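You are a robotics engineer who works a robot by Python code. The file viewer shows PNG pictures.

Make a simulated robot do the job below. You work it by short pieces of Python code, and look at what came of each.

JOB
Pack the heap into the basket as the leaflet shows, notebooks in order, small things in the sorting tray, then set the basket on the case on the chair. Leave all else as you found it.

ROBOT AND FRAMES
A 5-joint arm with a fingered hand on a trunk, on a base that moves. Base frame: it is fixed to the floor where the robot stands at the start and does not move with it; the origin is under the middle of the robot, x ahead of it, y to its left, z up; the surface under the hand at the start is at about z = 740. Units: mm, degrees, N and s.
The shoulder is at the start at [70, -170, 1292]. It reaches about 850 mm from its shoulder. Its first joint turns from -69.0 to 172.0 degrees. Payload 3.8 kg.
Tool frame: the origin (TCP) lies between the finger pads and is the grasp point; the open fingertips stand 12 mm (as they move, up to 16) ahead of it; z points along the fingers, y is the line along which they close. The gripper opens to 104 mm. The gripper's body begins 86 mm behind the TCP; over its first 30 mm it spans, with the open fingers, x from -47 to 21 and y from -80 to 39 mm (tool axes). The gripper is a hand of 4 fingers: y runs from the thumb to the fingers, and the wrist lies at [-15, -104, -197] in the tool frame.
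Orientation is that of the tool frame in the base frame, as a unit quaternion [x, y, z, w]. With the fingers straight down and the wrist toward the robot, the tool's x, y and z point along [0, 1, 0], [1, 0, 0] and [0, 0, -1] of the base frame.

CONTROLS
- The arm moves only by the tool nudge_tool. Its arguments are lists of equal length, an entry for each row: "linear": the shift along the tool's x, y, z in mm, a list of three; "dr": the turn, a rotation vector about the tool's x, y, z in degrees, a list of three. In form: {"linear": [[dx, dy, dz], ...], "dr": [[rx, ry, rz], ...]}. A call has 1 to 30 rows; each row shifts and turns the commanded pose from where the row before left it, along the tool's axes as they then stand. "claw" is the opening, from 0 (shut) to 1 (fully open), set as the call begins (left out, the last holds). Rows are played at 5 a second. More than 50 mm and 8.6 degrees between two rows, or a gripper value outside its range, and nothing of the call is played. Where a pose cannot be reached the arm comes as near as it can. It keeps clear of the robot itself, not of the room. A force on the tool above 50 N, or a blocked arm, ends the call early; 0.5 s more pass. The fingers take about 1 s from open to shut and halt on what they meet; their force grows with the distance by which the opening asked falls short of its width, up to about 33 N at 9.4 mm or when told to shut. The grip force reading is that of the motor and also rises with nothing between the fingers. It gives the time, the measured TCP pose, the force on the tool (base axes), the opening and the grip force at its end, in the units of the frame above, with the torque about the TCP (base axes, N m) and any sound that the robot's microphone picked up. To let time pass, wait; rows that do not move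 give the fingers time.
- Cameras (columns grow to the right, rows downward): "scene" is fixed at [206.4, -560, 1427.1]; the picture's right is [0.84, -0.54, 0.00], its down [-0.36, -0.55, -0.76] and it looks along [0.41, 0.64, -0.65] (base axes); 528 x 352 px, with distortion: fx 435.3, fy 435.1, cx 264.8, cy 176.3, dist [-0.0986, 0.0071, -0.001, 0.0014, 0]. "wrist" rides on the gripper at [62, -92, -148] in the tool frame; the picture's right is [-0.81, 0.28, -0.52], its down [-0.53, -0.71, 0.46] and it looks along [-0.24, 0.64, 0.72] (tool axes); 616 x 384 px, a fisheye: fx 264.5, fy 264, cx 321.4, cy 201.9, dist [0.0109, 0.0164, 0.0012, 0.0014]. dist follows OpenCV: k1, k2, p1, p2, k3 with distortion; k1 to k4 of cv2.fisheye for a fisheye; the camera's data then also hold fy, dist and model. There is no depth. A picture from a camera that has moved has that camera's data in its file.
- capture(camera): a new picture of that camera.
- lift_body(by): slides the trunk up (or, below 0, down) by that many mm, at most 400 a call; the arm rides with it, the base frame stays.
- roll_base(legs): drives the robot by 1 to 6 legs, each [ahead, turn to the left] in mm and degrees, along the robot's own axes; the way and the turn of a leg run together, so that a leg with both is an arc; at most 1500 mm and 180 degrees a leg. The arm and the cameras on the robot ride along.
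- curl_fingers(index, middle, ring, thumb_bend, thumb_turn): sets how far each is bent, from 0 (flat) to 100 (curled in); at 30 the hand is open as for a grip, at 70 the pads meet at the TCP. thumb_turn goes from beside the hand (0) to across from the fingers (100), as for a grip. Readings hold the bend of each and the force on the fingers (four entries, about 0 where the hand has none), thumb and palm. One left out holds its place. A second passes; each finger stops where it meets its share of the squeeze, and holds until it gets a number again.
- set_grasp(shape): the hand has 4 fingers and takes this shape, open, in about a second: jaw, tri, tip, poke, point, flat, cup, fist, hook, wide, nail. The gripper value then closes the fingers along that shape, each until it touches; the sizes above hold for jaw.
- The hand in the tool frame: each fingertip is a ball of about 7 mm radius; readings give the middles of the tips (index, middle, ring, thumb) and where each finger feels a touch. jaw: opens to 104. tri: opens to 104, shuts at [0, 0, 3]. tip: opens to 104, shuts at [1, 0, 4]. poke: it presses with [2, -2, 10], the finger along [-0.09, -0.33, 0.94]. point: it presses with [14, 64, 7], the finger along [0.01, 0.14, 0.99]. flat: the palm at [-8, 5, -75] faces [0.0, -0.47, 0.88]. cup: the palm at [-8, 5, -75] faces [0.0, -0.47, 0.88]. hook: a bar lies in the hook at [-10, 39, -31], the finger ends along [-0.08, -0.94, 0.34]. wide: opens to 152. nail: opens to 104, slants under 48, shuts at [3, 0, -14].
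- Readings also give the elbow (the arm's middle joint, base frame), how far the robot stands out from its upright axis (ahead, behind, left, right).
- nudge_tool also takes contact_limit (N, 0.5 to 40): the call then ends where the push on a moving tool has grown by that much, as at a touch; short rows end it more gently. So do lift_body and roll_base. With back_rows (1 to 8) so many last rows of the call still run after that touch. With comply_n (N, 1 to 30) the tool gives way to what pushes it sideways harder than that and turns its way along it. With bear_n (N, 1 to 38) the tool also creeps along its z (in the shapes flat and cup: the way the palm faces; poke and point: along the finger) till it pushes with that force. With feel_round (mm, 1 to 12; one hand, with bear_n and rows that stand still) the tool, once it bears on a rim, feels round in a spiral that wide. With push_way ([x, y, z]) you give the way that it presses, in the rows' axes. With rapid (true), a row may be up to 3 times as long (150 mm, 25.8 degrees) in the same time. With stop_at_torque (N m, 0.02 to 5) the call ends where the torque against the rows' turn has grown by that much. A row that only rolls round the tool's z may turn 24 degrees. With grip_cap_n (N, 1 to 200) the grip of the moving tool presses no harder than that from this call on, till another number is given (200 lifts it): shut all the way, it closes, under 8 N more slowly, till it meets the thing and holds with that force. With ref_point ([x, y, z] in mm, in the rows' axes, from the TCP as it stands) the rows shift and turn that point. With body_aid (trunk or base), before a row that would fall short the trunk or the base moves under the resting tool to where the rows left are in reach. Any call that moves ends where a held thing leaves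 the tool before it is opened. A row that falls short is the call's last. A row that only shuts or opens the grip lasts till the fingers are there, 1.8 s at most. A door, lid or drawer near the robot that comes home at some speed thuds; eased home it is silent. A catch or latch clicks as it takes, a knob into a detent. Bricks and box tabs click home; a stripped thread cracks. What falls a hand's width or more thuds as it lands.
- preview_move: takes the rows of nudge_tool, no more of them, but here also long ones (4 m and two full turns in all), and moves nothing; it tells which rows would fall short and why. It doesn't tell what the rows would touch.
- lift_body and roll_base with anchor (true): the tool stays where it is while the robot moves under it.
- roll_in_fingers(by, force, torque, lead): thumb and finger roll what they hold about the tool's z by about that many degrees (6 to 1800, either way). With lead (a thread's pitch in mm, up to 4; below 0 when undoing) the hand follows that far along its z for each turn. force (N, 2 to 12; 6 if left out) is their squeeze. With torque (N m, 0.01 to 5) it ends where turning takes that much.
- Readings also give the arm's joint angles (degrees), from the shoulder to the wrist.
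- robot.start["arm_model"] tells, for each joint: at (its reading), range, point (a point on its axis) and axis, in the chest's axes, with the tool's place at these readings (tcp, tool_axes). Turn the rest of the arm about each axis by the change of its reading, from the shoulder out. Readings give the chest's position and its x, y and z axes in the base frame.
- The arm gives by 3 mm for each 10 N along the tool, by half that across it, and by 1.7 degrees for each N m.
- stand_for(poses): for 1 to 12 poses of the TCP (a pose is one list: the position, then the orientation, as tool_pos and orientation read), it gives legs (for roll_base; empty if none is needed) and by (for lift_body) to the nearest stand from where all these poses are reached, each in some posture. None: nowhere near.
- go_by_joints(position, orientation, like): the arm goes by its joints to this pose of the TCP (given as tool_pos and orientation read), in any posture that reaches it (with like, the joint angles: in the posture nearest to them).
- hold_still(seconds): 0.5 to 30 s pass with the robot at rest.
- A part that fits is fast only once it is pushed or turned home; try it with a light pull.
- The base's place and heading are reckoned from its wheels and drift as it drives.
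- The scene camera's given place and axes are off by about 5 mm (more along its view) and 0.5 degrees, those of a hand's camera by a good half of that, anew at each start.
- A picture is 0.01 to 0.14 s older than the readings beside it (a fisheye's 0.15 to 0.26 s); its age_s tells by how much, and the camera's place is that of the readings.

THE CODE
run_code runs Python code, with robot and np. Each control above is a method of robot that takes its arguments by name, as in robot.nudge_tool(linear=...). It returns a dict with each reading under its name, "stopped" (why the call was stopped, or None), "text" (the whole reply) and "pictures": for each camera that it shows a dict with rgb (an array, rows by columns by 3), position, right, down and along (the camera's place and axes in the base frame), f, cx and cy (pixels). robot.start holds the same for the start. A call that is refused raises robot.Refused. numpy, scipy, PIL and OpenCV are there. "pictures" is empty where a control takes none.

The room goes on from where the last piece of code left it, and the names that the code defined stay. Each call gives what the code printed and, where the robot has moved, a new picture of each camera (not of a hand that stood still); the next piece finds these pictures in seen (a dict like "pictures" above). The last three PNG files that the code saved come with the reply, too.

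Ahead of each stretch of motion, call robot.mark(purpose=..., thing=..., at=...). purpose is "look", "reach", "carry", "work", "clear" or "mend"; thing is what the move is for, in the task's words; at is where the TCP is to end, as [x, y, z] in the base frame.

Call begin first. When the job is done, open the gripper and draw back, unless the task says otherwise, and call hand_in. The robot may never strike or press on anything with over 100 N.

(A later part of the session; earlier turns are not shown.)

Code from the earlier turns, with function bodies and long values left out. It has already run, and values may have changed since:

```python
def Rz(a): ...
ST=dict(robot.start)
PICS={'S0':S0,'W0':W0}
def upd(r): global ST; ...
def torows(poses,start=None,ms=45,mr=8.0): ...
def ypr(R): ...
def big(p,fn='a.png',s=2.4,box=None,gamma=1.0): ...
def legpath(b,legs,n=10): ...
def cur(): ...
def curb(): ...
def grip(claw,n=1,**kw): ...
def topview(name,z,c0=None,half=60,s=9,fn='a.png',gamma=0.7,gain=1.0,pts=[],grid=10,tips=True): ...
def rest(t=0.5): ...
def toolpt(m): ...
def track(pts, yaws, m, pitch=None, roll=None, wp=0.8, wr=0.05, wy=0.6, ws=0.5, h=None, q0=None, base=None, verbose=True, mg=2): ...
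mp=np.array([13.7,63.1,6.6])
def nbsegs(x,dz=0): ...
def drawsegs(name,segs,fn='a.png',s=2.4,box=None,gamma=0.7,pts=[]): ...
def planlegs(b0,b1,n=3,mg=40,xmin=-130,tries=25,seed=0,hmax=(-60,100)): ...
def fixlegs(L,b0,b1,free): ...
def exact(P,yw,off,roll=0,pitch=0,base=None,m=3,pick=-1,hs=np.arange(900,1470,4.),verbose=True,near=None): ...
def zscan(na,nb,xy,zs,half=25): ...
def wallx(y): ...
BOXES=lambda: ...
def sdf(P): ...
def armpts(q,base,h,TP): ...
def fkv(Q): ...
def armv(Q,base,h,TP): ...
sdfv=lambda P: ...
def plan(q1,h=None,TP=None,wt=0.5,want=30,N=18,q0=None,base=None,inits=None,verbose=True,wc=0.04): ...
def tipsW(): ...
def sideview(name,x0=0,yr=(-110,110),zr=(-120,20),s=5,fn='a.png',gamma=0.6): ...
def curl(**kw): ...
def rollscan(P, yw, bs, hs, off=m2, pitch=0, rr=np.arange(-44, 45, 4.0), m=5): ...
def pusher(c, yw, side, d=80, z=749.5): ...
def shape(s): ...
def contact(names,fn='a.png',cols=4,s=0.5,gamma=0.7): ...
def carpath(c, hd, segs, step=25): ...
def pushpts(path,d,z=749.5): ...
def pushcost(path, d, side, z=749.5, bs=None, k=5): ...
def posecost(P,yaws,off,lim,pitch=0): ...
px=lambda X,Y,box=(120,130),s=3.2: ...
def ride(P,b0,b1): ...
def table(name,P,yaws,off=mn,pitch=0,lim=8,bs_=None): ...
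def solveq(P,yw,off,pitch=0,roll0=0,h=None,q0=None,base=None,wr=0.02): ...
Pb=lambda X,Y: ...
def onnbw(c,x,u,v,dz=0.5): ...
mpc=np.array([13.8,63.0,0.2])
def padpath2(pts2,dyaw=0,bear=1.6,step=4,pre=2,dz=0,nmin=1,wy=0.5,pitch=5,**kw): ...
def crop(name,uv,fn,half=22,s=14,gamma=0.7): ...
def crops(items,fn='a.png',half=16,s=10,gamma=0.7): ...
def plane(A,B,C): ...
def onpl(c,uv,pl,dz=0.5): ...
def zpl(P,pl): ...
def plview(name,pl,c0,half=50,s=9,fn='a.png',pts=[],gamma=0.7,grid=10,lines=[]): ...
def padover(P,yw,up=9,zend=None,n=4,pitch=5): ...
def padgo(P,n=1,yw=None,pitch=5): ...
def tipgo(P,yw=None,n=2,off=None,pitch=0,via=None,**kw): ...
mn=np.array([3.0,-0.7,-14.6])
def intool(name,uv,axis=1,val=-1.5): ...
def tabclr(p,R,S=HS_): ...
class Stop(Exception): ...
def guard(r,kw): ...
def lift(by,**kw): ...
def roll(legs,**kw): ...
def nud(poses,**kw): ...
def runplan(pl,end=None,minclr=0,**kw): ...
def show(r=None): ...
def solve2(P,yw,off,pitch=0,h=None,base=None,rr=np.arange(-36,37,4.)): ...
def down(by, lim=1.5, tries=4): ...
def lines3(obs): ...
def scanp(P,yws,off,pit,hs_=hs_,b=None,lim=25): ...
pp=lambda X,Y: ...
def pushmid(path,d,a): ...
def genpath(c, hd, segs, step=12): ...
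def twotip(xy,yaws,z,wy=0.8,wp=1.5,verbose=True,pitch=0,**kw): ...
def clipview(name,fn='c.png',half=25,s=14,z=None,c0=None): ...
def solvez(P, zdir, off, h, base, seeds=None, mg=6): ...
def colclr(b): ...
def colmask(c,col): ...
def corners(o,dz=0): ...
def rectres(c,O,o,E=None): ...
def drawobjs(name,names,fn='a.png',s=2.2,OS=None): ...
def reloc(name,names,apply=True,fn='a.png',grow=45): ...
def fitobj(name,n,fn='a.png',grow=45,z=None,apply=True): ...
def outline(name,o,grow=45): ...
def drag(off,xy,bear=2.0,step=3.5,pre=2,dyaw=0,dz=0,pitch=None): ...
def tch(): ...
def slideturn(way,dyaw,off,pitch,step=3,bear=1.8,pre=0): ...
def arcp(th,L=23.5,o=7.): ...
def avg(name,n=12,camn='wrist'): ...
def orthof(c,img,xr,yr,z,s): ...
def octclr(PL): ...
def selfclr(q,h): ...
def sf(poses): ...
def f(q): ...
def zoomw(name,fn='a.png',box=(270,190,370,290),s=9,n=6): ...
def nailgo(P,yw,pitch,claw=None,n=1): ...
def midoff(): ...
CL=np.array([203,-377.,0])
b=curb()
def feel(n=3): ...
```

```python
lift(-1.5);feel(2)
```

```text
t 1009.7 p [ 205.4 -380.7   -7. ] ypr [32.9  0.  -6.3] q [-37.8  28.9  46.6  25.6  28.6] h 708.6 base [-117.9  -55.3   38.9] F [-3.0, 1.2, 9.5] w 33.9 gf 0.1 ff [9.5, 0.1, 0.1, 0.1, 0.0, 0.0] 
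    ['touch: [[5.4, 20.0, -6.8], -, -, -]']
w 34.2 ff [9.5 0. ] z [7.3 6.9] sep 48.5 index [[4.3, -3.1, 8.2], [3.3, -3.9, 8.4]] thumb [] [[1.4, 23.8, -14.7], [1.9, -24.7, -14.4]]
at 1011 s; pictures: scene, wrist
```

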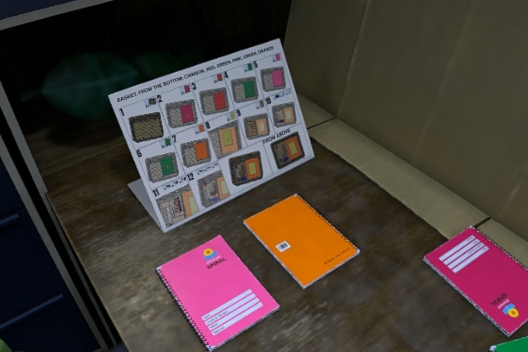

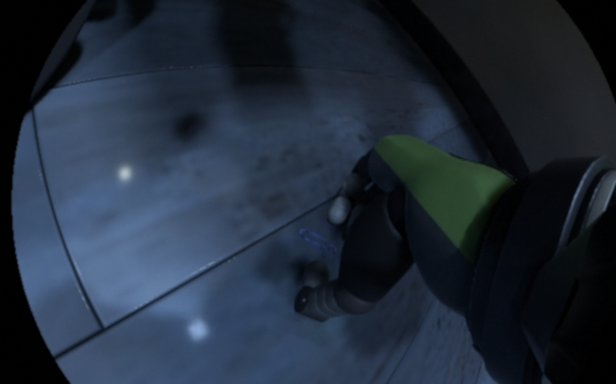

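```python
it=np.array([5.2,20,-6.8]);P=toolpt(it)
tipgo(P+[0,0,1.0],yw=29,n=1,off=it,pitch=2.2);feel(2)
```

```text
t 1011.3 p [ 201.3 -380.1   -5.1] ypr [29.8  1.7 -3.1] q [-36.8  28.6  43.4  29.4  33. ] h 708.5 base [-117.8  -55.4   38.9] F [-4.4, 0.2, 7.0] w 33.9 gf 0.1 ff [7.0, 0.1, 0.1, 0.0, 0.1, 0.0] 
    ['touch: [[5.1, 20.4, -6.4], -, -, -]']
w 34.3 ff [6.9 0.3] z [8.4 9.1] sep 50.7 index [[2.3, -4.3, 7.2], [3.4, -3.8, 7.0]] thumb [[0.0, 0.4, 8.4]] [[2.3, 25.3, -13.1], [1.6, -25.3, -15.3]]
at 1012 s; pictures: scene, wrist
```

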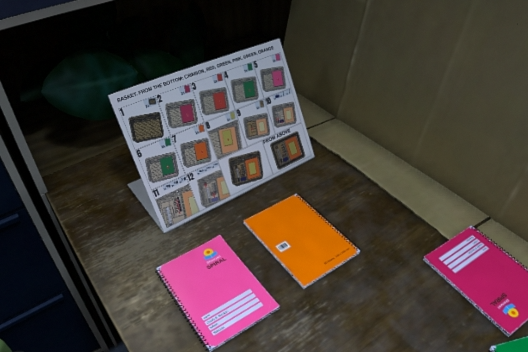

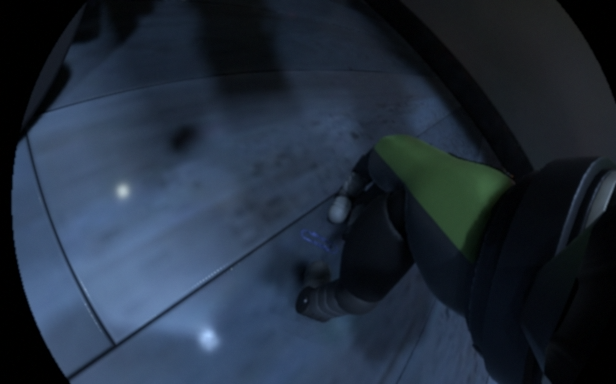

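```python
lift(26);shape('tip');grip(0.3,n=3);tch()
down(-16,lim=3);feel(2)
```

```text
t 1013.4 p [ 203.8 -377.4   17.4] ypr [29.7  1.5 -3. ] q [-37.2  28.8  44.6  28.4  33.3] h 731.0 base [-116.3  -53.7   38.9] F [0.1, 0.4, -0.3] w 35.8 gf 0.1 ff [0.0, 0.0, 0.1, 0.0, 0.0, 0.0] 
t 1014.2 p [ 203.4 -379.1   18.1] ypr [29.7  1.5 -3. ] q [-37.5  28.9  45.   28.2  33.5] h 731.0 base [-116.3  -53.7   38.9] F [0.2, 0.8, -0.1] w 92.4 gf 0.0 ff [0.0, 0.0, 0.1, 0.0, 0.1, 0.1] 
t 1016.2 p [ 203.4 -379.    18.1] ypr [29.7  1.5 -3. ] q [-37.5  28.9  45.   28.2  33.5] h 731.0 base [-116.3  -53.7   38.9] F [0.9, -0.9, 0.6] w 32.7 gf 0.0 ff [0.0, 0.1, 0.1, 0.0, 0.1, 0.0] 
    ['mean force: [0.12, -0.01, -0.02]']
tips [-0.3, 21.7, 4.3] [0.5, -22.3, 2.9] bend [58.0, 93.0, 95.0, 58.0, 100.0] ff [0.0, 0.1, 0.1, 0.0, 0.1, 0.0] F [0.9, -0.9, 0.6] [] [[222.6, -368.7, 14.4], [183.9, -389.7, 14.6]]
t 1017.5 p [ 202.  -379.5   13. ] ypr [29.5  1.4 -2.9] q [-37.1  28.6  44.3  28.5  33.1] h 725.4 base [-117.3  -54.4   38.9] F [-0.4, -0.2, 3.7] w 33.1 gf 0.1 ff [0.0, 0.0, 0.0, 0.0, 3.7, 0.0] STOP the force on the tool changed by as much as was asked; the commanded pose is now the measured one
    ['touch: [-, -, -, [4.2, -27.0, 12.5]]']
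w 33.0 ff [0.1 3.4] z [ 9.3 10.6] sep 45.2 index [] thumb [[4.1, -4.0, 9.9], [4.4, -4.3, 9.6]] [[-0.3, 21.7, 4.3], [-0.3, -23.4, 2.0]]
at 1019 s; pictures: scene, wrist
```

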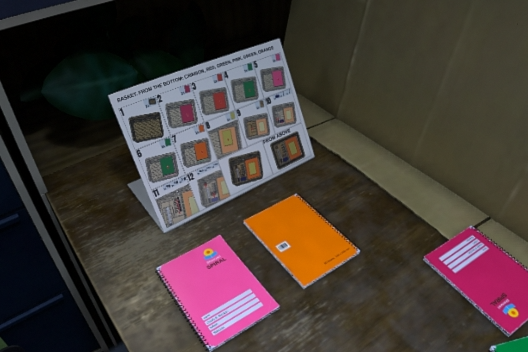

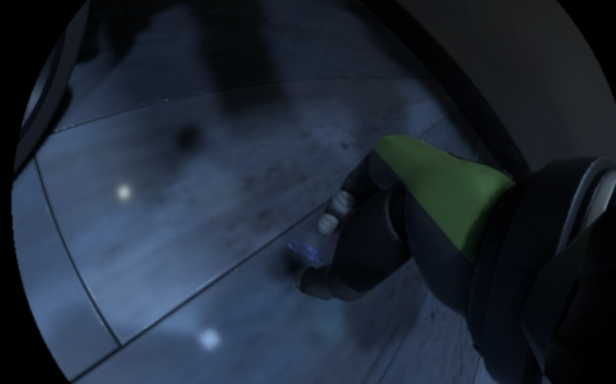

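```python
tt=np.array([4.2,-27,12.5]);P=toolpt(tt);print(P)
tipgo(P+[0,0,0.2],yw=27,n=1,off=tt,pitch=-1.5);feel(2)
```

```text
[ 177.1 -389.6   -0.2]
t 1019.3 p [ 203.  -379.3   12.7] ypr [27.1 -0.8 -2.8] q [-38.1  29.1  47.9  23.1  35.7] h 725.4 base [-117.4  -54.3   38.9] F [-0.3, 1.0, 6.4] w 29.8 gf 0.1 ff [1.8, 0.1, 0.0, 0.1, 3.5, 0.0] 
    ['touch: [[2.8, 23.9, 12.8], -, -, [3.8, -28.6, 13.2]]']
w 31.0 ff [5.  0.1] z [7.1 8.9] sep 44.0 index [[2.4, 2.2, 6.8], [3.0, 1.6, 7.6]] thumb [] [[-0.1, 21.8, 4.2], [0.4, -22.2, 2.8]]
at 1020 s; pictures: scene, wrist
```

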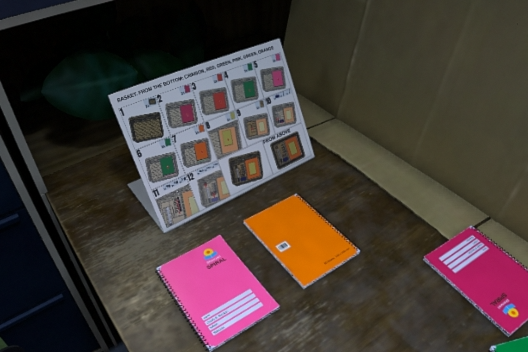

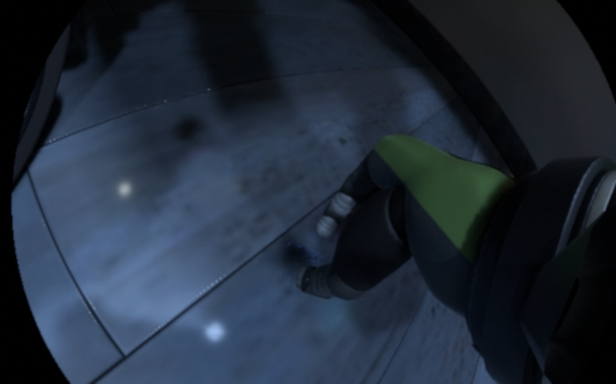

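```python
p=avg('W250',10);topview('W250',0.5,c0=CL[:2],half=30,s=13,fn='b.png',tips=True,gamma=0.5,pts=[toolpt([3.8,-28,13]),toolpt([2.8,23.9,12.8])])
```

```text
diff 6.776427782287158
tips [ 223.6 -368.8    7.1] [ 184.2 -388.5    8.9] mid [ 203.9 -378.6    8. ]
at 1020 s; pictures: b.png
```

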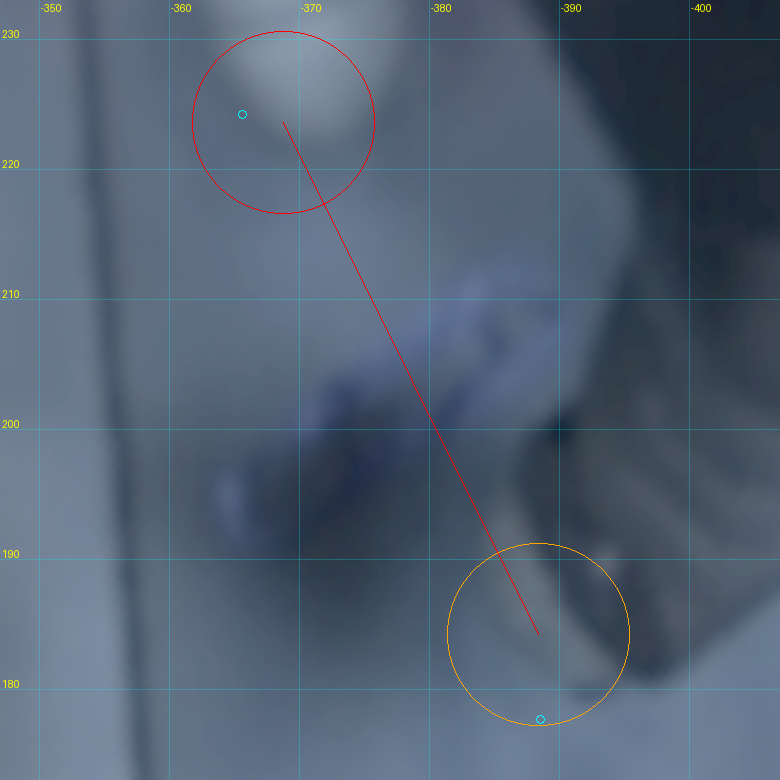

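```python
tt=np.array([4.0,-27.5,13.0]);P0=toolpt(tt);print(P0)
C=np.array([202,-377.2]);u=Rz(-52)[:2,0];Pv=C-11*u
phi=np.r_[np.linspace(-66,14,9)];arc=[Pv+Rz(a)[:2,:2]@[20.5,-4.3] for a in phi]
way=np.array([P0[:2]+(arc[0]-P0[:2])*t for t in (0.25,0.6)]+arc);n=len(way)
ps,Q=track(np.c_[way,np.full(n,0.0)],np.interp(np.arange(n),[-1,3],[27,22]),tt,pitch=0.1,roll=0,wp=1.5,wr=0.01,wy=0.4)
L,D=torows(ps);print(robot.preview_move(linear=L,dr=D)['text'][:200])
nud(ps);feel(1);p=avg('W251',10);topview('W251',0.5,c0=CL[:2]+[5,8],half=35,s=11,fn='b.png',tips=True,gamma=0.5,pts=[toolpt(tt),toolpt([2.8,23.9,12.8])])
```

```text
[ 178.  -388.2   -1.4]
   0 q [-37.  30.  47.  24.  37.] ypr [26.  -0.1 -2. ] err 0.01
   3 q [-35.  30.  45.  23.  41.] ypr [22.5  0.1 -1.2] err 0.01
   6 q [-35.  31.  47.  21.  42.] ypr [21.9  0.1 -1.3] err 0.0
   9 q [-35.  30.  49.  19.  42.] ypr [22.   0.1 -1.2] err 0.0
   10 q [-35.  30.  50.  18.  42.] ypr [22.   0.1 -1.1] err 0.0
every row is in reach
fingertips at the last pose, as now bent (base frame): [[234.0, -374.0, 9.0], [212.0, -390.0, 60.0], [215.0, -406.0, 68.0], [192.0, -389.0, 10.0]]
t 1022.7 p [ 242.8 -362.4   14.1] ypr [22.1 -0.3 -1.5] q [-35.2  30.4  50.2  17.3  41.3] h 725.4 base [-117.1  -54.5   38.9] F [-0.2, -0.6, 0.1] w 32.6 gf 0.0 ff [0.0, 0.0, 0.0, 0.1, 0.0, 0.1] 
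w 32.6 ff [0.1 0. ] z [ 9.7 11.4] sep 44.2 index [] thumb [] [[0.2, 22.0, 4.3], [0.4, -22.2, 2.8]]
diff 0.9043025117243867
tips [ 262.8 -354.2    9.7] [ 221.8 -370.6   11.4] mid [ 242.3 -362.4   10.5]
at 1023 s; pictures: scene, wrist, b.png
```

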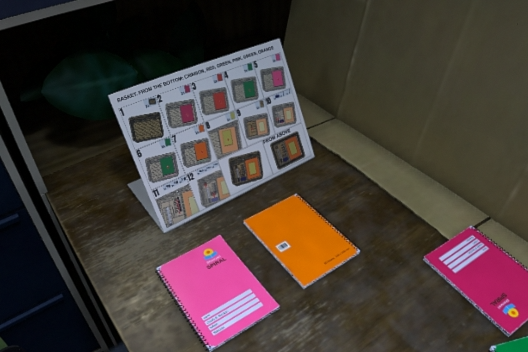

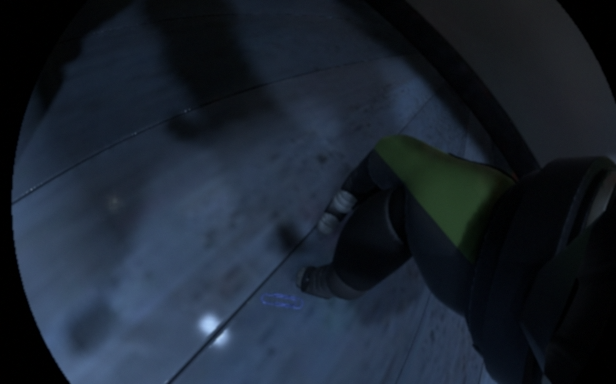

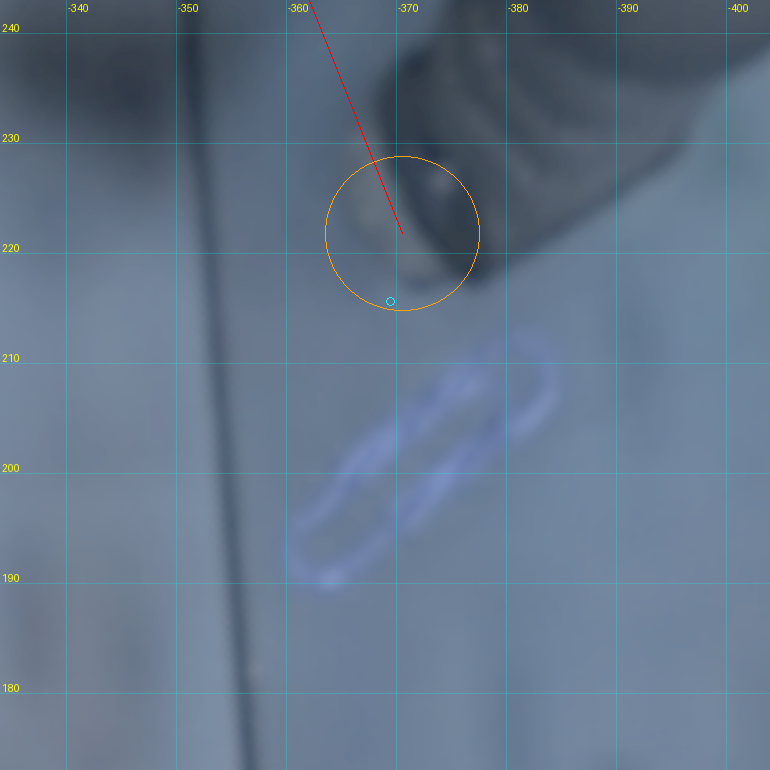

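```python
tr_=np.array([-4.0,-27.8,13.0]);P0=toolpt(tr_);print(P0)
C=np.array([201,-372.3]);u=Rz(-47)[:2,0];Pv=C+11*u
arc=[Pv+Rz(a)[:2,:2]@[-20.5,4.3] for a in np.linspace(-68,16,10)]
way=np.array([P0[:2]+(arc[0]-P0[:2])*0.5+[1,2]]+arc);n=len(way)
ps,Q=track(np.c_[way,np.full(n,-1.6)],[21]*n,tr_,pitch=0.6,roll=0,wp=1.5,wr=0.01,wy=0.4)
nud(ps[:2]);feel(1)
```

```text
[ 218.3 -377.1    1.4]
   0 q [-35.  29.  50.  18.  42.] ypr [21.4  0.3  0.2] err 0.04
   3 q [-36.  29.  50.  21.  43.] ypr [20.9  0.6  2.2] err 0.0
   6 q [-37.  29.  49.  22.  43.] ypr [21.   0.6  2.4] err 0.0
   9 q [-36.  29.  47.  24.  43.] ypr [21.   0.6  2.2] err 0.0
   10 q [-36.  29.  46.  25.  43.] ypr [21.   0.6  2.1] err 0.0
t 1024.1 p [ 231.3 -347.7   11.5] ypr [21.1  0.4  1.6] q [-35.8  29.   50.8  19.2  42.8] h 725.4 base [-117.2  -54.4   38.9] F [0.8, -0.6, 2.0] w 33.4 gf 0.0 ff [0.0, 0.1, 0.0, 0.1, 2.2, 0.0] 
    ['touch: [-, -, -, [2.5, -25.0, 12.1]]']
w 31.2 ff [3.2 0.8] z [7.4 8.3] sep 47.0 index [[2.2, 1.4, 8.0]] thumb [[1.8, -3.0, 8.4]] [[0.3, 24.0, 4.5], [0.3, -23.0, 3.2]]
at 1025 s; pictures: scene, wrist
```

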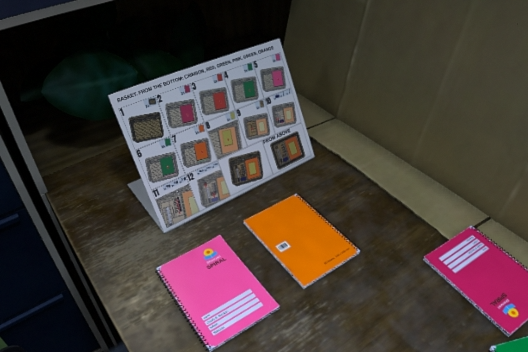

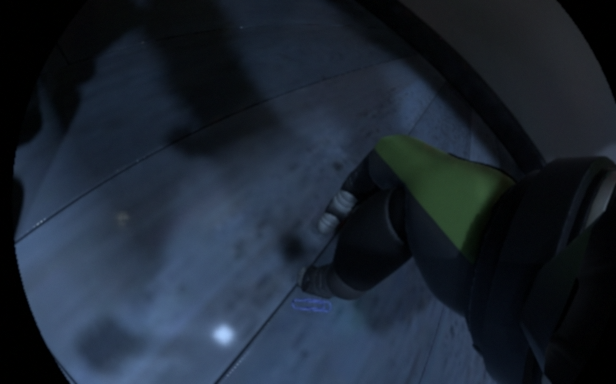

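```python
z0=toolpt(tr_)[2];print(z0)
ps,Q=track(np.c_[way[2:],np.full(n-2,z0-0.4)],[21]*(n-2),tr_,pitch=ypr(cur()[1])[1]+0.5,roll=0,wp=1.5,wr=0.01,wy=0.4,verbose=False)
nud(ps);feel(1);p=avg('W252',10);topview('W252',0.5,c0=CL[:2],half=35,s=11,fn='b.png',tips=True,gamma=0.5,pts=[toolpt(tt),toolpt(tr_),toolpt([2.8,23.9,12.8])])
```

```text
-1.6607645879274084
t 1026.9 p [ 212.1 -365.8   11.6] ypr [20.7  1.3  3.2] q [-36.1  28.6  45.2  26.4  43.6] h 725.4 base [-117.4  -54.3   38.9] F [1.1, 3.7, 6.6] w 33.0 gf 0.1 ff [0.0, 0.0, 0.0, 0.0, 7.0, 0.0] 
    ['touch: [-, -, -, [0.6, -27.4, 12.0]]']
w 31.3 ff [0.  8.1] z [9.5 7.8] sep 47.2 index [] thumb [[2.4, -2.9, 8.1]] [[-0.5, 23.3, 3.1], [-0.4, -23.9, 3.8]]
diff 1.5489929991883118
tips [ 234.2 -357.4    9.5] [ 190.  -374.     7.8] mid [ 212.1 -365.7    8.6]
at 1027 s; pictures: scene, wrist, b.png
```

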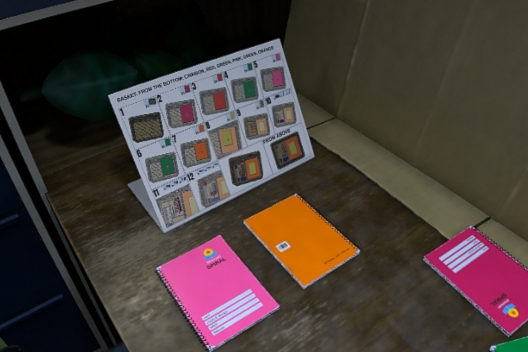

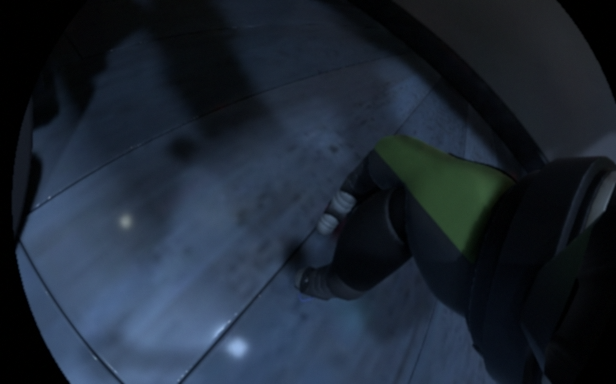

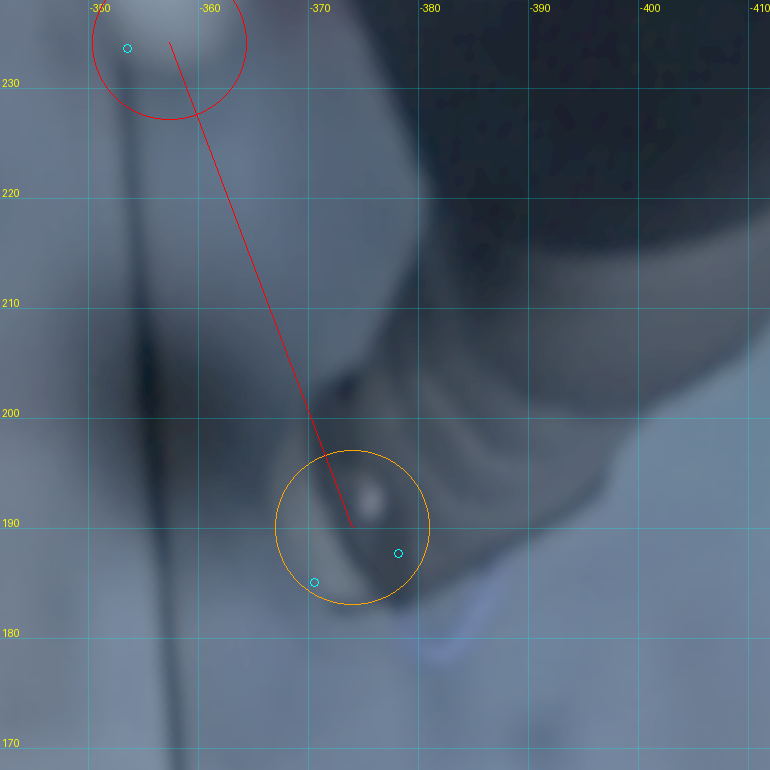

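```python
P0=toolpt(tt);pts=[P0+[0,0,4],P0+[-6,-14,4.5],P0+[-10,-27,4]]
ps,Q=track(pts,[21]*3,tt,pitch=0.5,roll=0,wp=1.5,wr=0.01,wy=0.4,verbose=False);nud(ps)
rest();p=avg('W253',10);topview('W253',0.5,c0=CL[:2]+[-8,-10],half=35,s=11,fn='b.png',tips=True,gamma=0.5,pts=[toolpt(tt),toolpt(tr_),toolpt([2.8,23.9,12.8])])
```

```text
t 1028.5 p [ 201.  -392.1   15.4] ypr [21.1  0.1  1.8] q [-37.2  29.5  42.3  28.7  43.5] h 725.4 base [-117.2  -54.5   38.9] F [0.9, -0.7, -0.5] w 31.0 gf 0.0 ff [0.0, 0.0, 0.0, 0.1, 0.1, 0.0] 
diff 3.0242125496031744
tips [ 222.8 -383.9   12.1] [ 178.7 -400.8   11.4] mid [ 200.7 -392.4   11.7]
at 1029 s; pictures: scene, wrist, b.png
```

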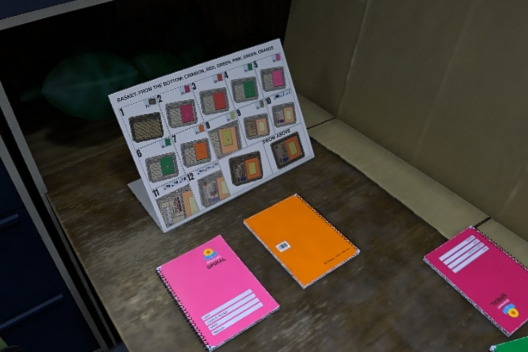

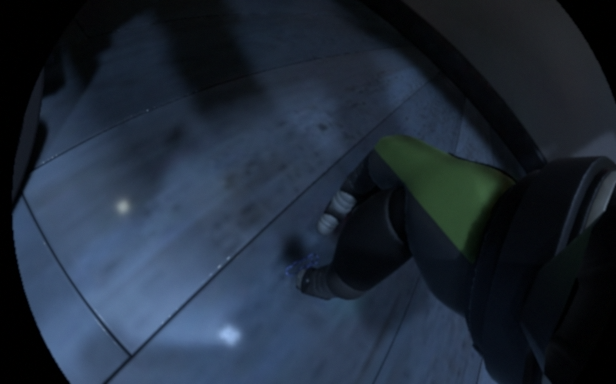

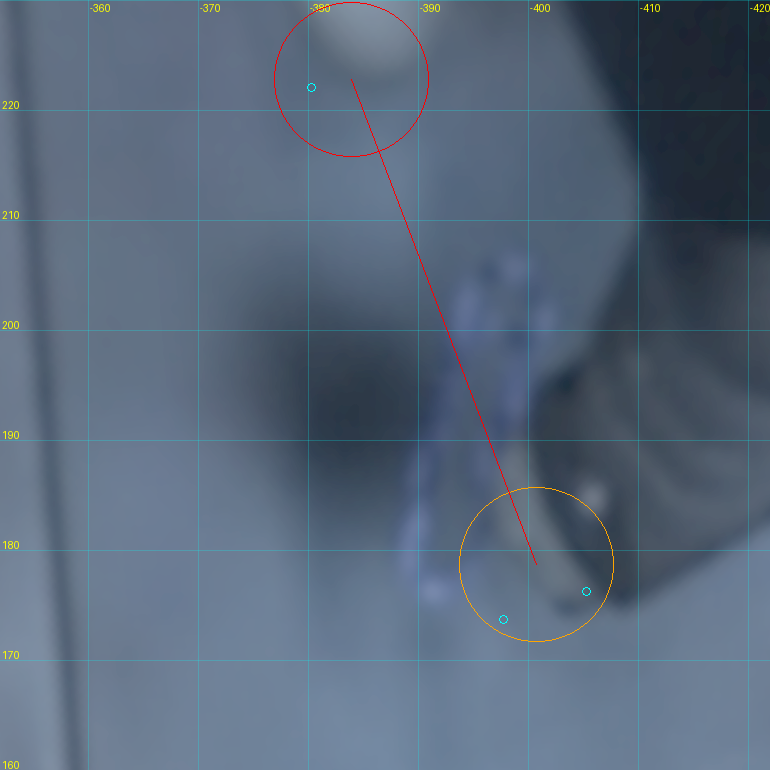

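```python
ti=np.array([3.0,23.9,12.8]);P0=toolpt(ti);print(P0)
C=np.array([191.3,-394.9]);u=Rz(-13)[:2,0];Pv=C-11*u
arc=[Pv+Rz(a)[:2,:2]@[22,-4.3] for a in np.linspace(-26,20,6)]
pts=[np.r_[P0[:2]+(arc[0]-P0[:2])*0.55+[3,-3],2.5],np.r_[arc[0]+[0,-1],0.5],np.r_[arc[0],-2.0]]+[np.r_[a,-2.0] for a in arc[1:]]
ps,Q=track(pts,[21]*len(pts),ti,pitch=-0.6,roll=0,wp=1.5,wr=0.01,wy=0.4,verbose=False);nud(ps)
feel(1);p=avg('W254',10);topview('W254',0.5,c0=CL[:2]+[-15,-15],half=35,s=11,fn='b.png',tips=True,gamma=0.5,pts=[toolpt(tt),toolpt(tr_),toolpt(ti)])
```

```text
[ 222.  -380.2    2.5]
t 1031.0 p [ 182.2 -408.6   12. ] ypr [21.1 -0.3  1. ] q [-36.2  28.5  36.4  33.   41.9] h 725.4 base [-117.6  -54.    38.9] F [-1.7, -5.2, 11.0] w 31.3 gf 0.0 ff [10.7, 0.1, 0.0, 0.1, 0.2, 0.1] 
    ['touch: [[2.4, 20.0, 12.3], -, -, -]']
w 30.3 ff [13.8  0. ] z [ 7.8 10.5] sep 42.9 index [[3.6, 1.7, 7.6]] thumb [] [[-0.2, 20.2, 4.4], [-0.1, -22.6, 1.9]]
diff 3.403134300595238
tips [ 201.  -401.7    7.8] [ 161.  -417.    10.5] mid [ 181.  -409.4    9.2]
at 1031 s; pictures: scene, wrist, b.png
```

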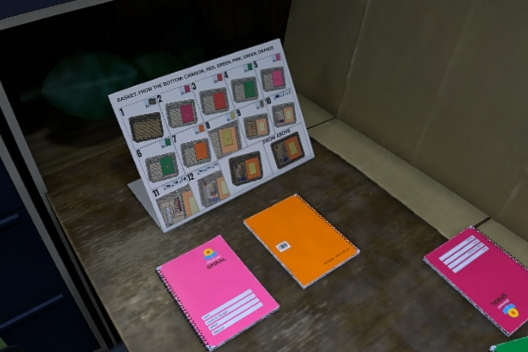

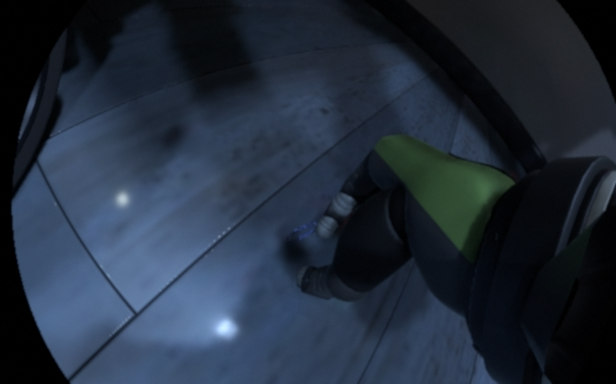

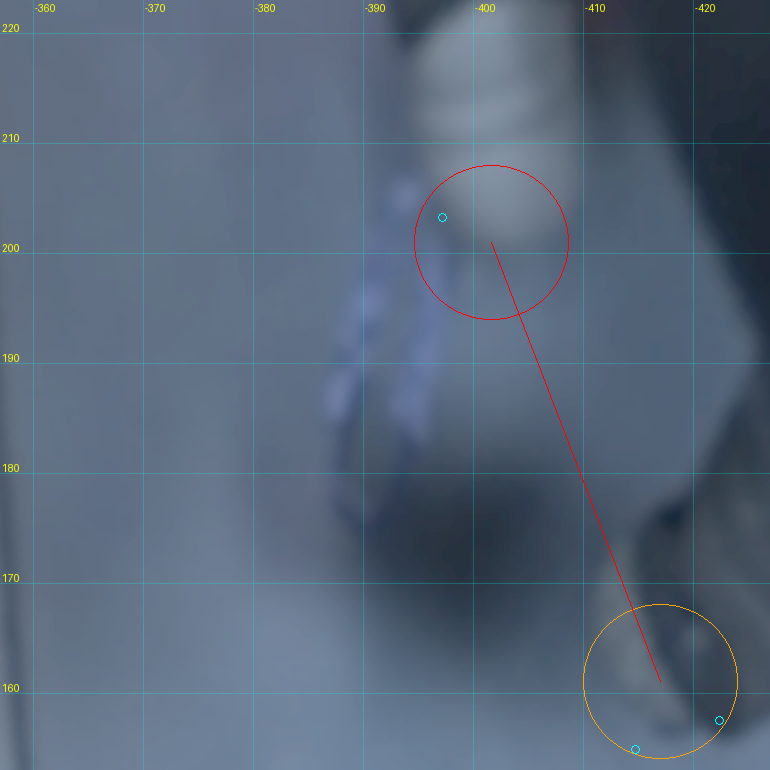

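```python
r=upd(robot.nudge_tool(linear=[[0,0,-1.0],[0,0,-1.0],[0,0,0]],dr=[[0,0,0]]*3));show(r)
feel(1);p=avg('W255',10);topview('W255',0.5,c0=CL[:2]+[-15,-15],half=35,s=11,fn='b.png',tips=True,gamma=0.5,pts=[toolpt(tt),toolpt(tr_),toolpt(ti)])
```

```text
t 1032.6 p [ 181.8 -407.5   12. ] ypr [21.3 -0.3  1.2] q [-36.6  28.5  37.1  32.8  42.1] h 725.4 base [-117.6  -54.    38.9] F [-4.8, -3.0, 11.9] w 31.1 gf 0.0 ff [11.9, 0.0, 0.0, 0.1, 0.0, 0.0] 
    ['touch: [[2.7, 24.7, 11.3], -, -, -]']
w 31.5 ff [10.3  0.1] z [ 7.5 10.1] sep 44.8 index [[3.1, 1.1, 8.0]] thumb [] [[0.0, 22.1, 4.3], [-0.1, -22.6, 1.9]]
diff 0.9303808170995671
tips [ 202.4 -399.1    7.5] [ 160.8 -415.5   10.1] mid [ 181.6 -407.3    8.8]
at 1033 s; pictures: scene, wrist, b.png
```

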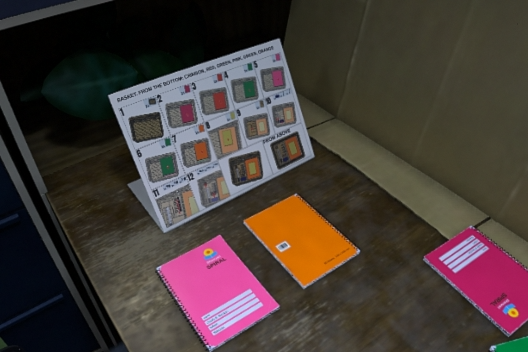

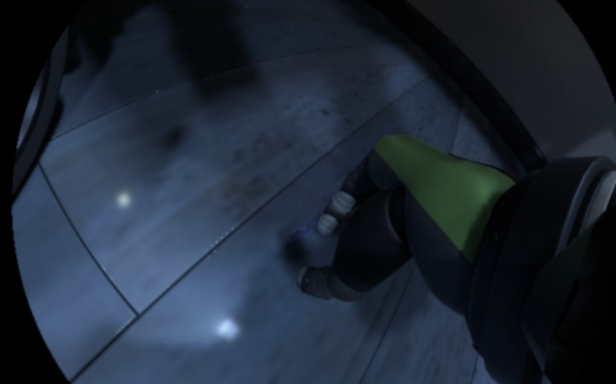

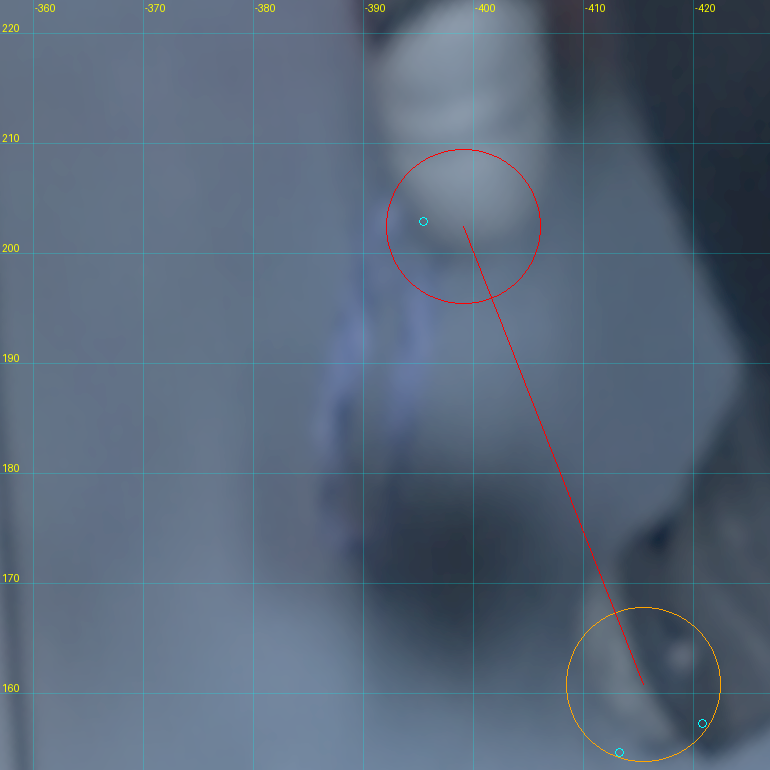

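```python
lift(2.0)
feel(1);p=avg('W256',10);topview('W256',0.5,c0=CL[:2]+[-15,-15],half=35,s=11,fn='b.png',tips=True,gamma=0.5,pts=[toolpt(tt),toolpt(tr_),toolpt(ti)]);print(toolpt(ti))
```

```text
t 1033.9 p [ 183.1 -403.9   12.9] ypr [21.4 -0.4  1.3] q [-37.2  28.7  38.9  31.6  42.3] h 725.3 base [-117.2  -54.3   38.9] F [-0.8, -0.9, 3.3] w 39.8 gf 0.1 ff [2.3, 0.1, 0.0, 0.0, 0.0, 0.0] 
    ['touch: [[1.5, 35.8, 12.9], -, -, -]']
w 34.2 ff [0.3 0. ] z [ 8.5 10.9] sep 45.7 index [] thumb [] [[-0.4, 23.1, 3.9], [-0.1, -22.6, 1.9]]
diff 2.844227712391775
tips [ 203.9 -394.5    8.5] [ 161.2 -410.9   10.9] mid [ 182.5 -402.7    9.7]
[ 203.2 -390.9   -0.3]
at 1035 s; pictures: scene, wrist, b.png
```

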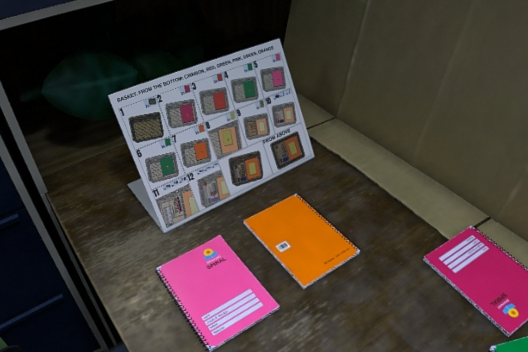

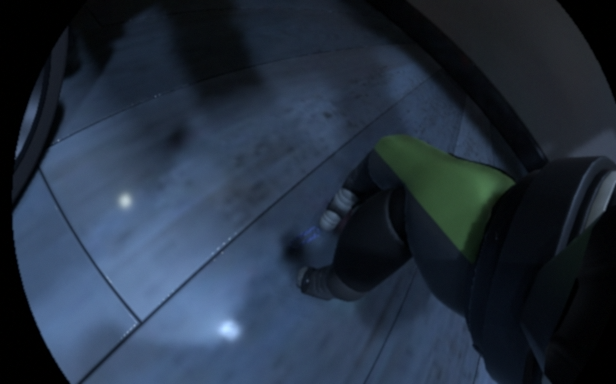

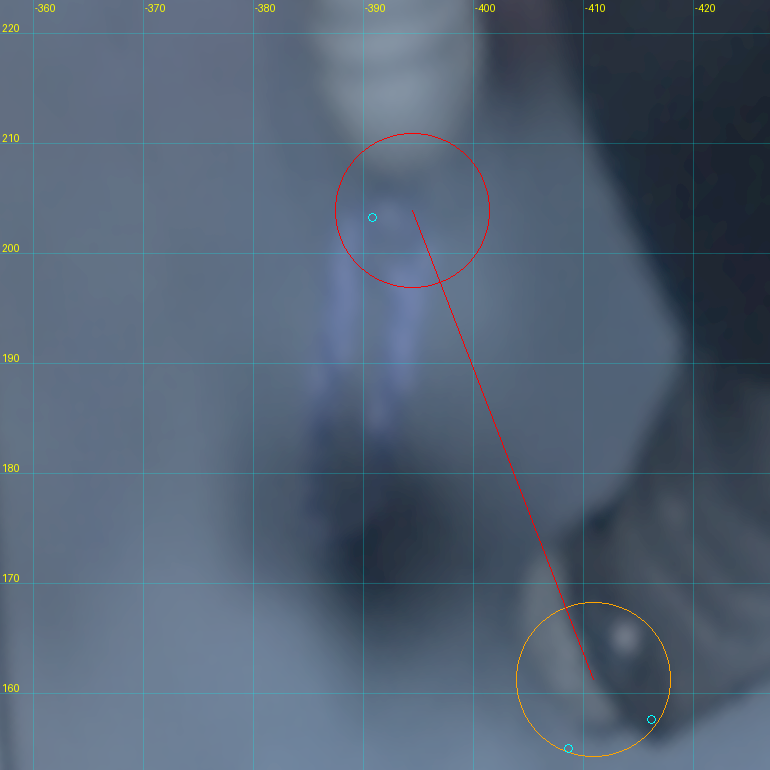

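```python
CL=np.array([189.3,-390.,0]);b=curb();m3=np.array([0,-1.8,12.9])
for l in [(0,-10),(0,-20),(0,-30),(0,-40),(0,-50),(-30,-30),(-30,-40),(-30,-50)]:
    bb=legpath(b,[l])[-1];hs=np.arange(565,790,10.);ro,q=rollscan(CL,-7,bb,hs,off=m3,pitch=0)
    if not np.isfinite(ro).any(): continue
    k=np.nanargmin(np.abs(ro[0]-2))
    print(l,bb.round(),hs[k],round(ro[0,k],1),q[0,k].round(),round(selfclr(q[0,k],hs[k])),[(int(h),round(r)) for h,r in zip(hs[::4],ro[0,::4]) if np.isfinite(r)])
```

```text
(0, -10) [-117.  -55.   29.] 775.0 7.8 [-16.  24.  18.  31.  52.] 61 [(645, 34), (685, 24), (725, 16), (765, 10)]
(0, -20) [-117.  -55.   19.] 765.0 2.2 [-21.  23.  45.   9.  42.] 37 [(565, 43), (605, 27), (645, 13), (685, 7), (725, 4), (765, 2)]
(0, -30) [-117.  -55.    9.] 565.0 1.8 [-46.  46. 108. -29.  60.] 40 [(565, 2), (605, -2), (645, -3), (685, -3), (725, -3), (765, -4)]
(0, -40) [-117.  -55.   -1.] 745.0 -8.2 [-13.  15.  60. -11.  12.] 16 [(565, -10), (605, -9), (645, -9), (685, -8), (725, -8), (765, -8)]
(0, -50) [-117.  -55.  -11.] 765.0 -11.3 [-3.  9. 48. -7. -5.] 20 [(565, -13), (605, -13), (645, -12), (685, -12), (725, -11), (765, -11)]
(-30, -30) [-144.  -67.    9.] 715.0 -4.0 [-21.  22.  70. -16.  29.] 26 [(565, -5), (605, -4), (645, -4), (685, -4), (725, -4), (765, -4)]
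(-30, -40) [-145.  -64.   -1.] 765.0 -7.9 [-5. 13. 48. -7.  9.] 26 [(565, -11), (605, -10), (645, -9), (685, -8), (725, -8), (765, -8)]
(-30, -50) [-145.  -62.  -11.] 765.0 -10.6 [ 2.  7. 43. -7. -5.] 24 [(565, -13), (605, -12), (645, -11), (685, -11), (725, -11), (765, -11)]
at 1035 s; pictures: none, as the robot has not moved
```

```python
C=np.array([189.3,-390.]);u=Rz(-7)[:2,0];nn=Rz(83)[:2,0]
A0=C+8*u-7.5*nn;P0=toolpt(ti)
ps,Q=track([np.r_[P0[:2]+[1,-8],1.2],np.r_[A0,0.6]],[21]*2,ti,pitch=-0.8,roll=0,wp=1.5,wr=0.01,wy=0.4,verbose=False);nud(ps)
Pv=C-18*u
arc=[Pv+Rz(a)[:2,:2]@[26,-4.3] for a in np.linspace(-5,22,4)]
try: drag(ti,arc,bear=2.0,step=3.0,pre=3,pitch=-0.8)
except Stop as e: print(e)
feel(1);p=avg('W257',10);topview('W257',0.5,c0=CL[:2],half=35,s=11,fn='b.png',tips=True,gamma=0.5,pts=[toolpt(tt),toolpt(tr_),toolpt(ti)]);print(toolpt(ti),arc[-1])
```

```text
t 1035.4 p [ 175.1 -411.2   14.5] ypr [20.9 -0.9  1.7] q [-37.7  28.7  37.9  32.6  42.9] h 725.4 base [-117.1  -54.5   38.9] F [-0.6, -0.1, 0.2] w 32.4 gf 0.1 ff [0.0, 0.0, 0.0, 0.0, 0.0, 0.0] 
t 1037.9 p [ 175.7 -393.3   12.2] ypr [20.8 -0.8  2.8] q [-38.6  28.2  42.1  29.9  43.3] h 725.3 base [-117.1  -54.5   38.9] F [0.4, 0.5, 0.2] w 34.0 gf 0.1 ff [0.0, 0.0, 0.0, 0.1, 0.0, 0.0] 
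[ 196.6 -381.5   -0.8]
w 32.8 ff [0.1 0. ] z [ 7.7 11.1] sep 44.9 index [] thumb [] [[-0.3, 22.2, 4.5], [-0.1, -22.6, 1.9]]
diff 5.272978106962482
tips [ 196.3 -385.5    7.7] [ 154.5 -401.5   11.1] mid [ 175.4 -393.5    9.4]
[ 196.5 -381.5   -0.4] [ 197.2 -382.1]
at 1039 s; pictures: scene, wrist, b.png
```

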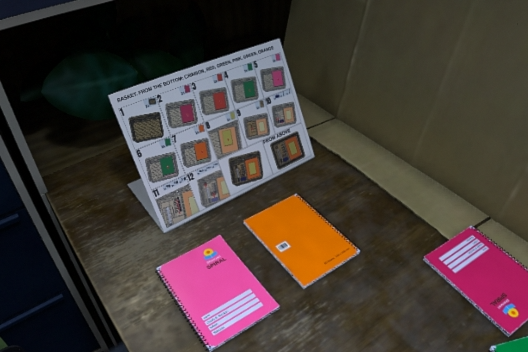

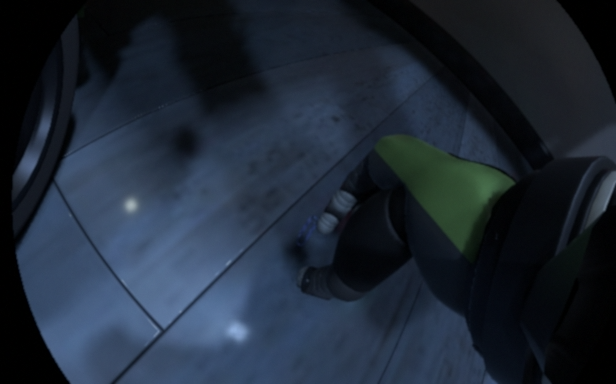

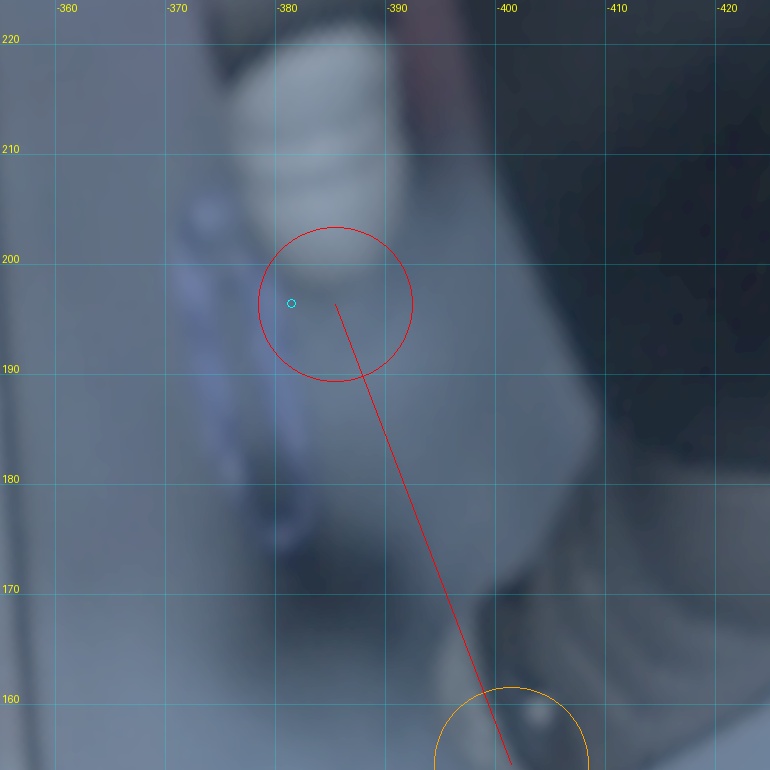

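```python
P0=toolpt(ti)
drag(ti,[P0[:2]+[2.5,2.5],P0[:2]+[2.5,6.5]],bear=2.0,step=2.5,pre=2,pitch=-0.8)
p=avg('W258',10);topview('W258',0.5,c0=CL[:2]+[0,10],half=30,s=13,fn='b.png',tips=True,gamma=0.5,pts=[toolpt(tt),toolpt(tr_),toolpt(ti)])
scanp([191,-373,0],[15,18,21],m3,0,hs_=np.arange(700,780,5.),lim=12)
```

```text
t 1040.3 p [ 178.3 -386.9   12.3] ypr [20.5 -0.5  3.2] q [-38.3  28.   42.6  29.5  43.6] h 725.4 base [-117.3  -54.4   38.9] F [-1.6, -0.7, 4.4] w 30.8 gf 0.1 ff [4.8, 0.1, 0.0, 0.0, 0.0, 0.0] 
    ['touch: [[3.2, 24.2, 12.2], -, -, -]']
[ 199.3 -375.1   -0.5]
diff 3.7859228445165947
tips [ 198.6 -379.3    7.8] [ 157.1 -394.8   10.6] mid [ 177.8 -387.1    9.2]
  pit 0 yaw 15 [(700, 11), (710, 9), (720, 8), (730, 6), (740, 5), (750, 4), (760, 2)]
  pit 0 yaw 18 [(700, 9), (710, 7), (720, 6), (730, 4), (740, 3), (750, 2), (765, 0)]
  pit 0 yaw 21 [(700, 6), (710, 5), (720, 3), (730, 2), (740, 1), (750, 0), (760, -1)]
at 1040 s; pictures: scene, wrist, b.png
```

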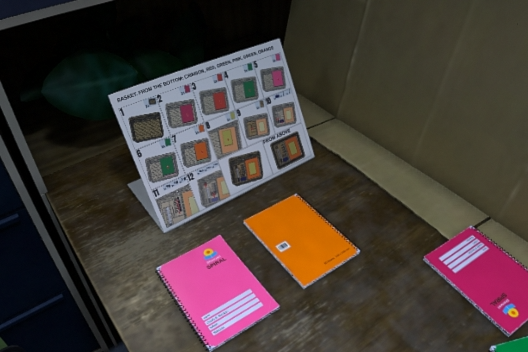

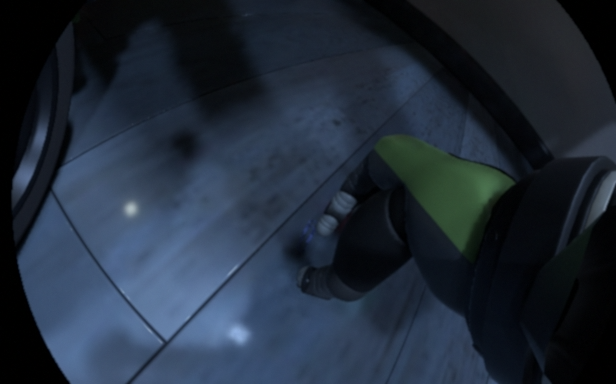

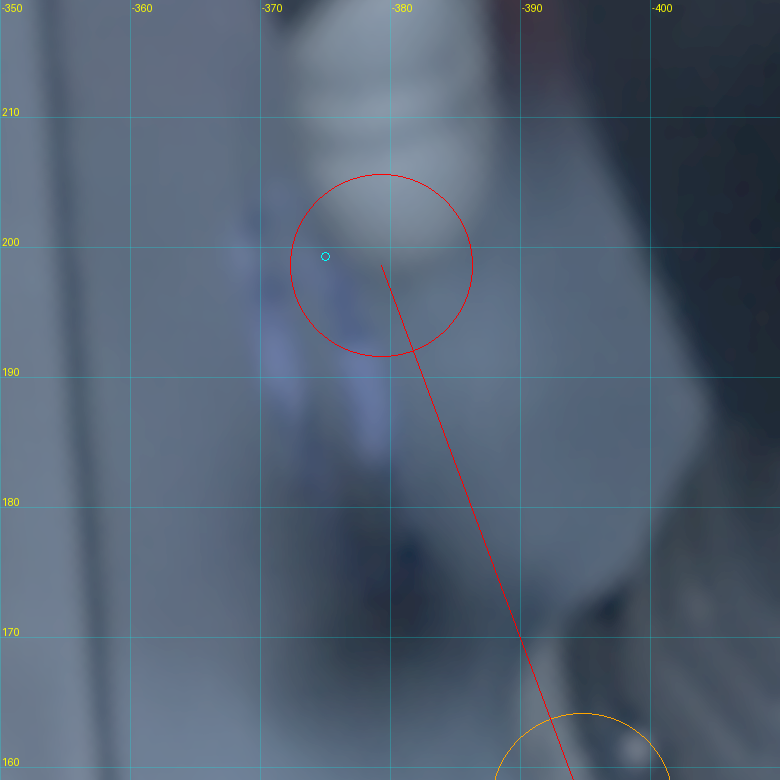

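```python
P0=toolpt(m3);T=np.array([190.3,-375.0,3.0])
ps,Q=track([P0+[0,-1,4],(P0+T)/2+[0,0,3],T],[20,19,17.5],m3,pitch=0.4,roll=0,wp=1.5,wr=0.01,wy=0.6,verbose=False);nud(ps,claw=0.25,grip_cap_n=4)
rest();p=avg('W259',10);topview('W259',0.5,c0=CL[:2]+[0,10],half=30,s=13,fn='b.png',tips=True,gamma=0.5,pts=[toolpt(m3)]);print(toolpt(m3))
```

```text
t 1041.3 p [ 191.9 -375.3   16.7] ypr [17.7  0.4  6.3] q [-38.1  28.6  44.3  28.9  48.2] h 725.4 base [-117.2  -54.5   38.9] F [-0.1, -1.1, 0.6] w 26.0 gf 0.0 ff [0.0, 0.0, 0.0, 0.0, 0.1, 0.0] 
diff 0.8206535218253969
tips [ 210.7 -369.1   12.9] [ 171.8 -381.5   13.9] mid [ 191.2 -375.3   13.4]
[ 190.1 -374.8    3.8]
at 1042 s; pictures: scene, wrist, b.png
```

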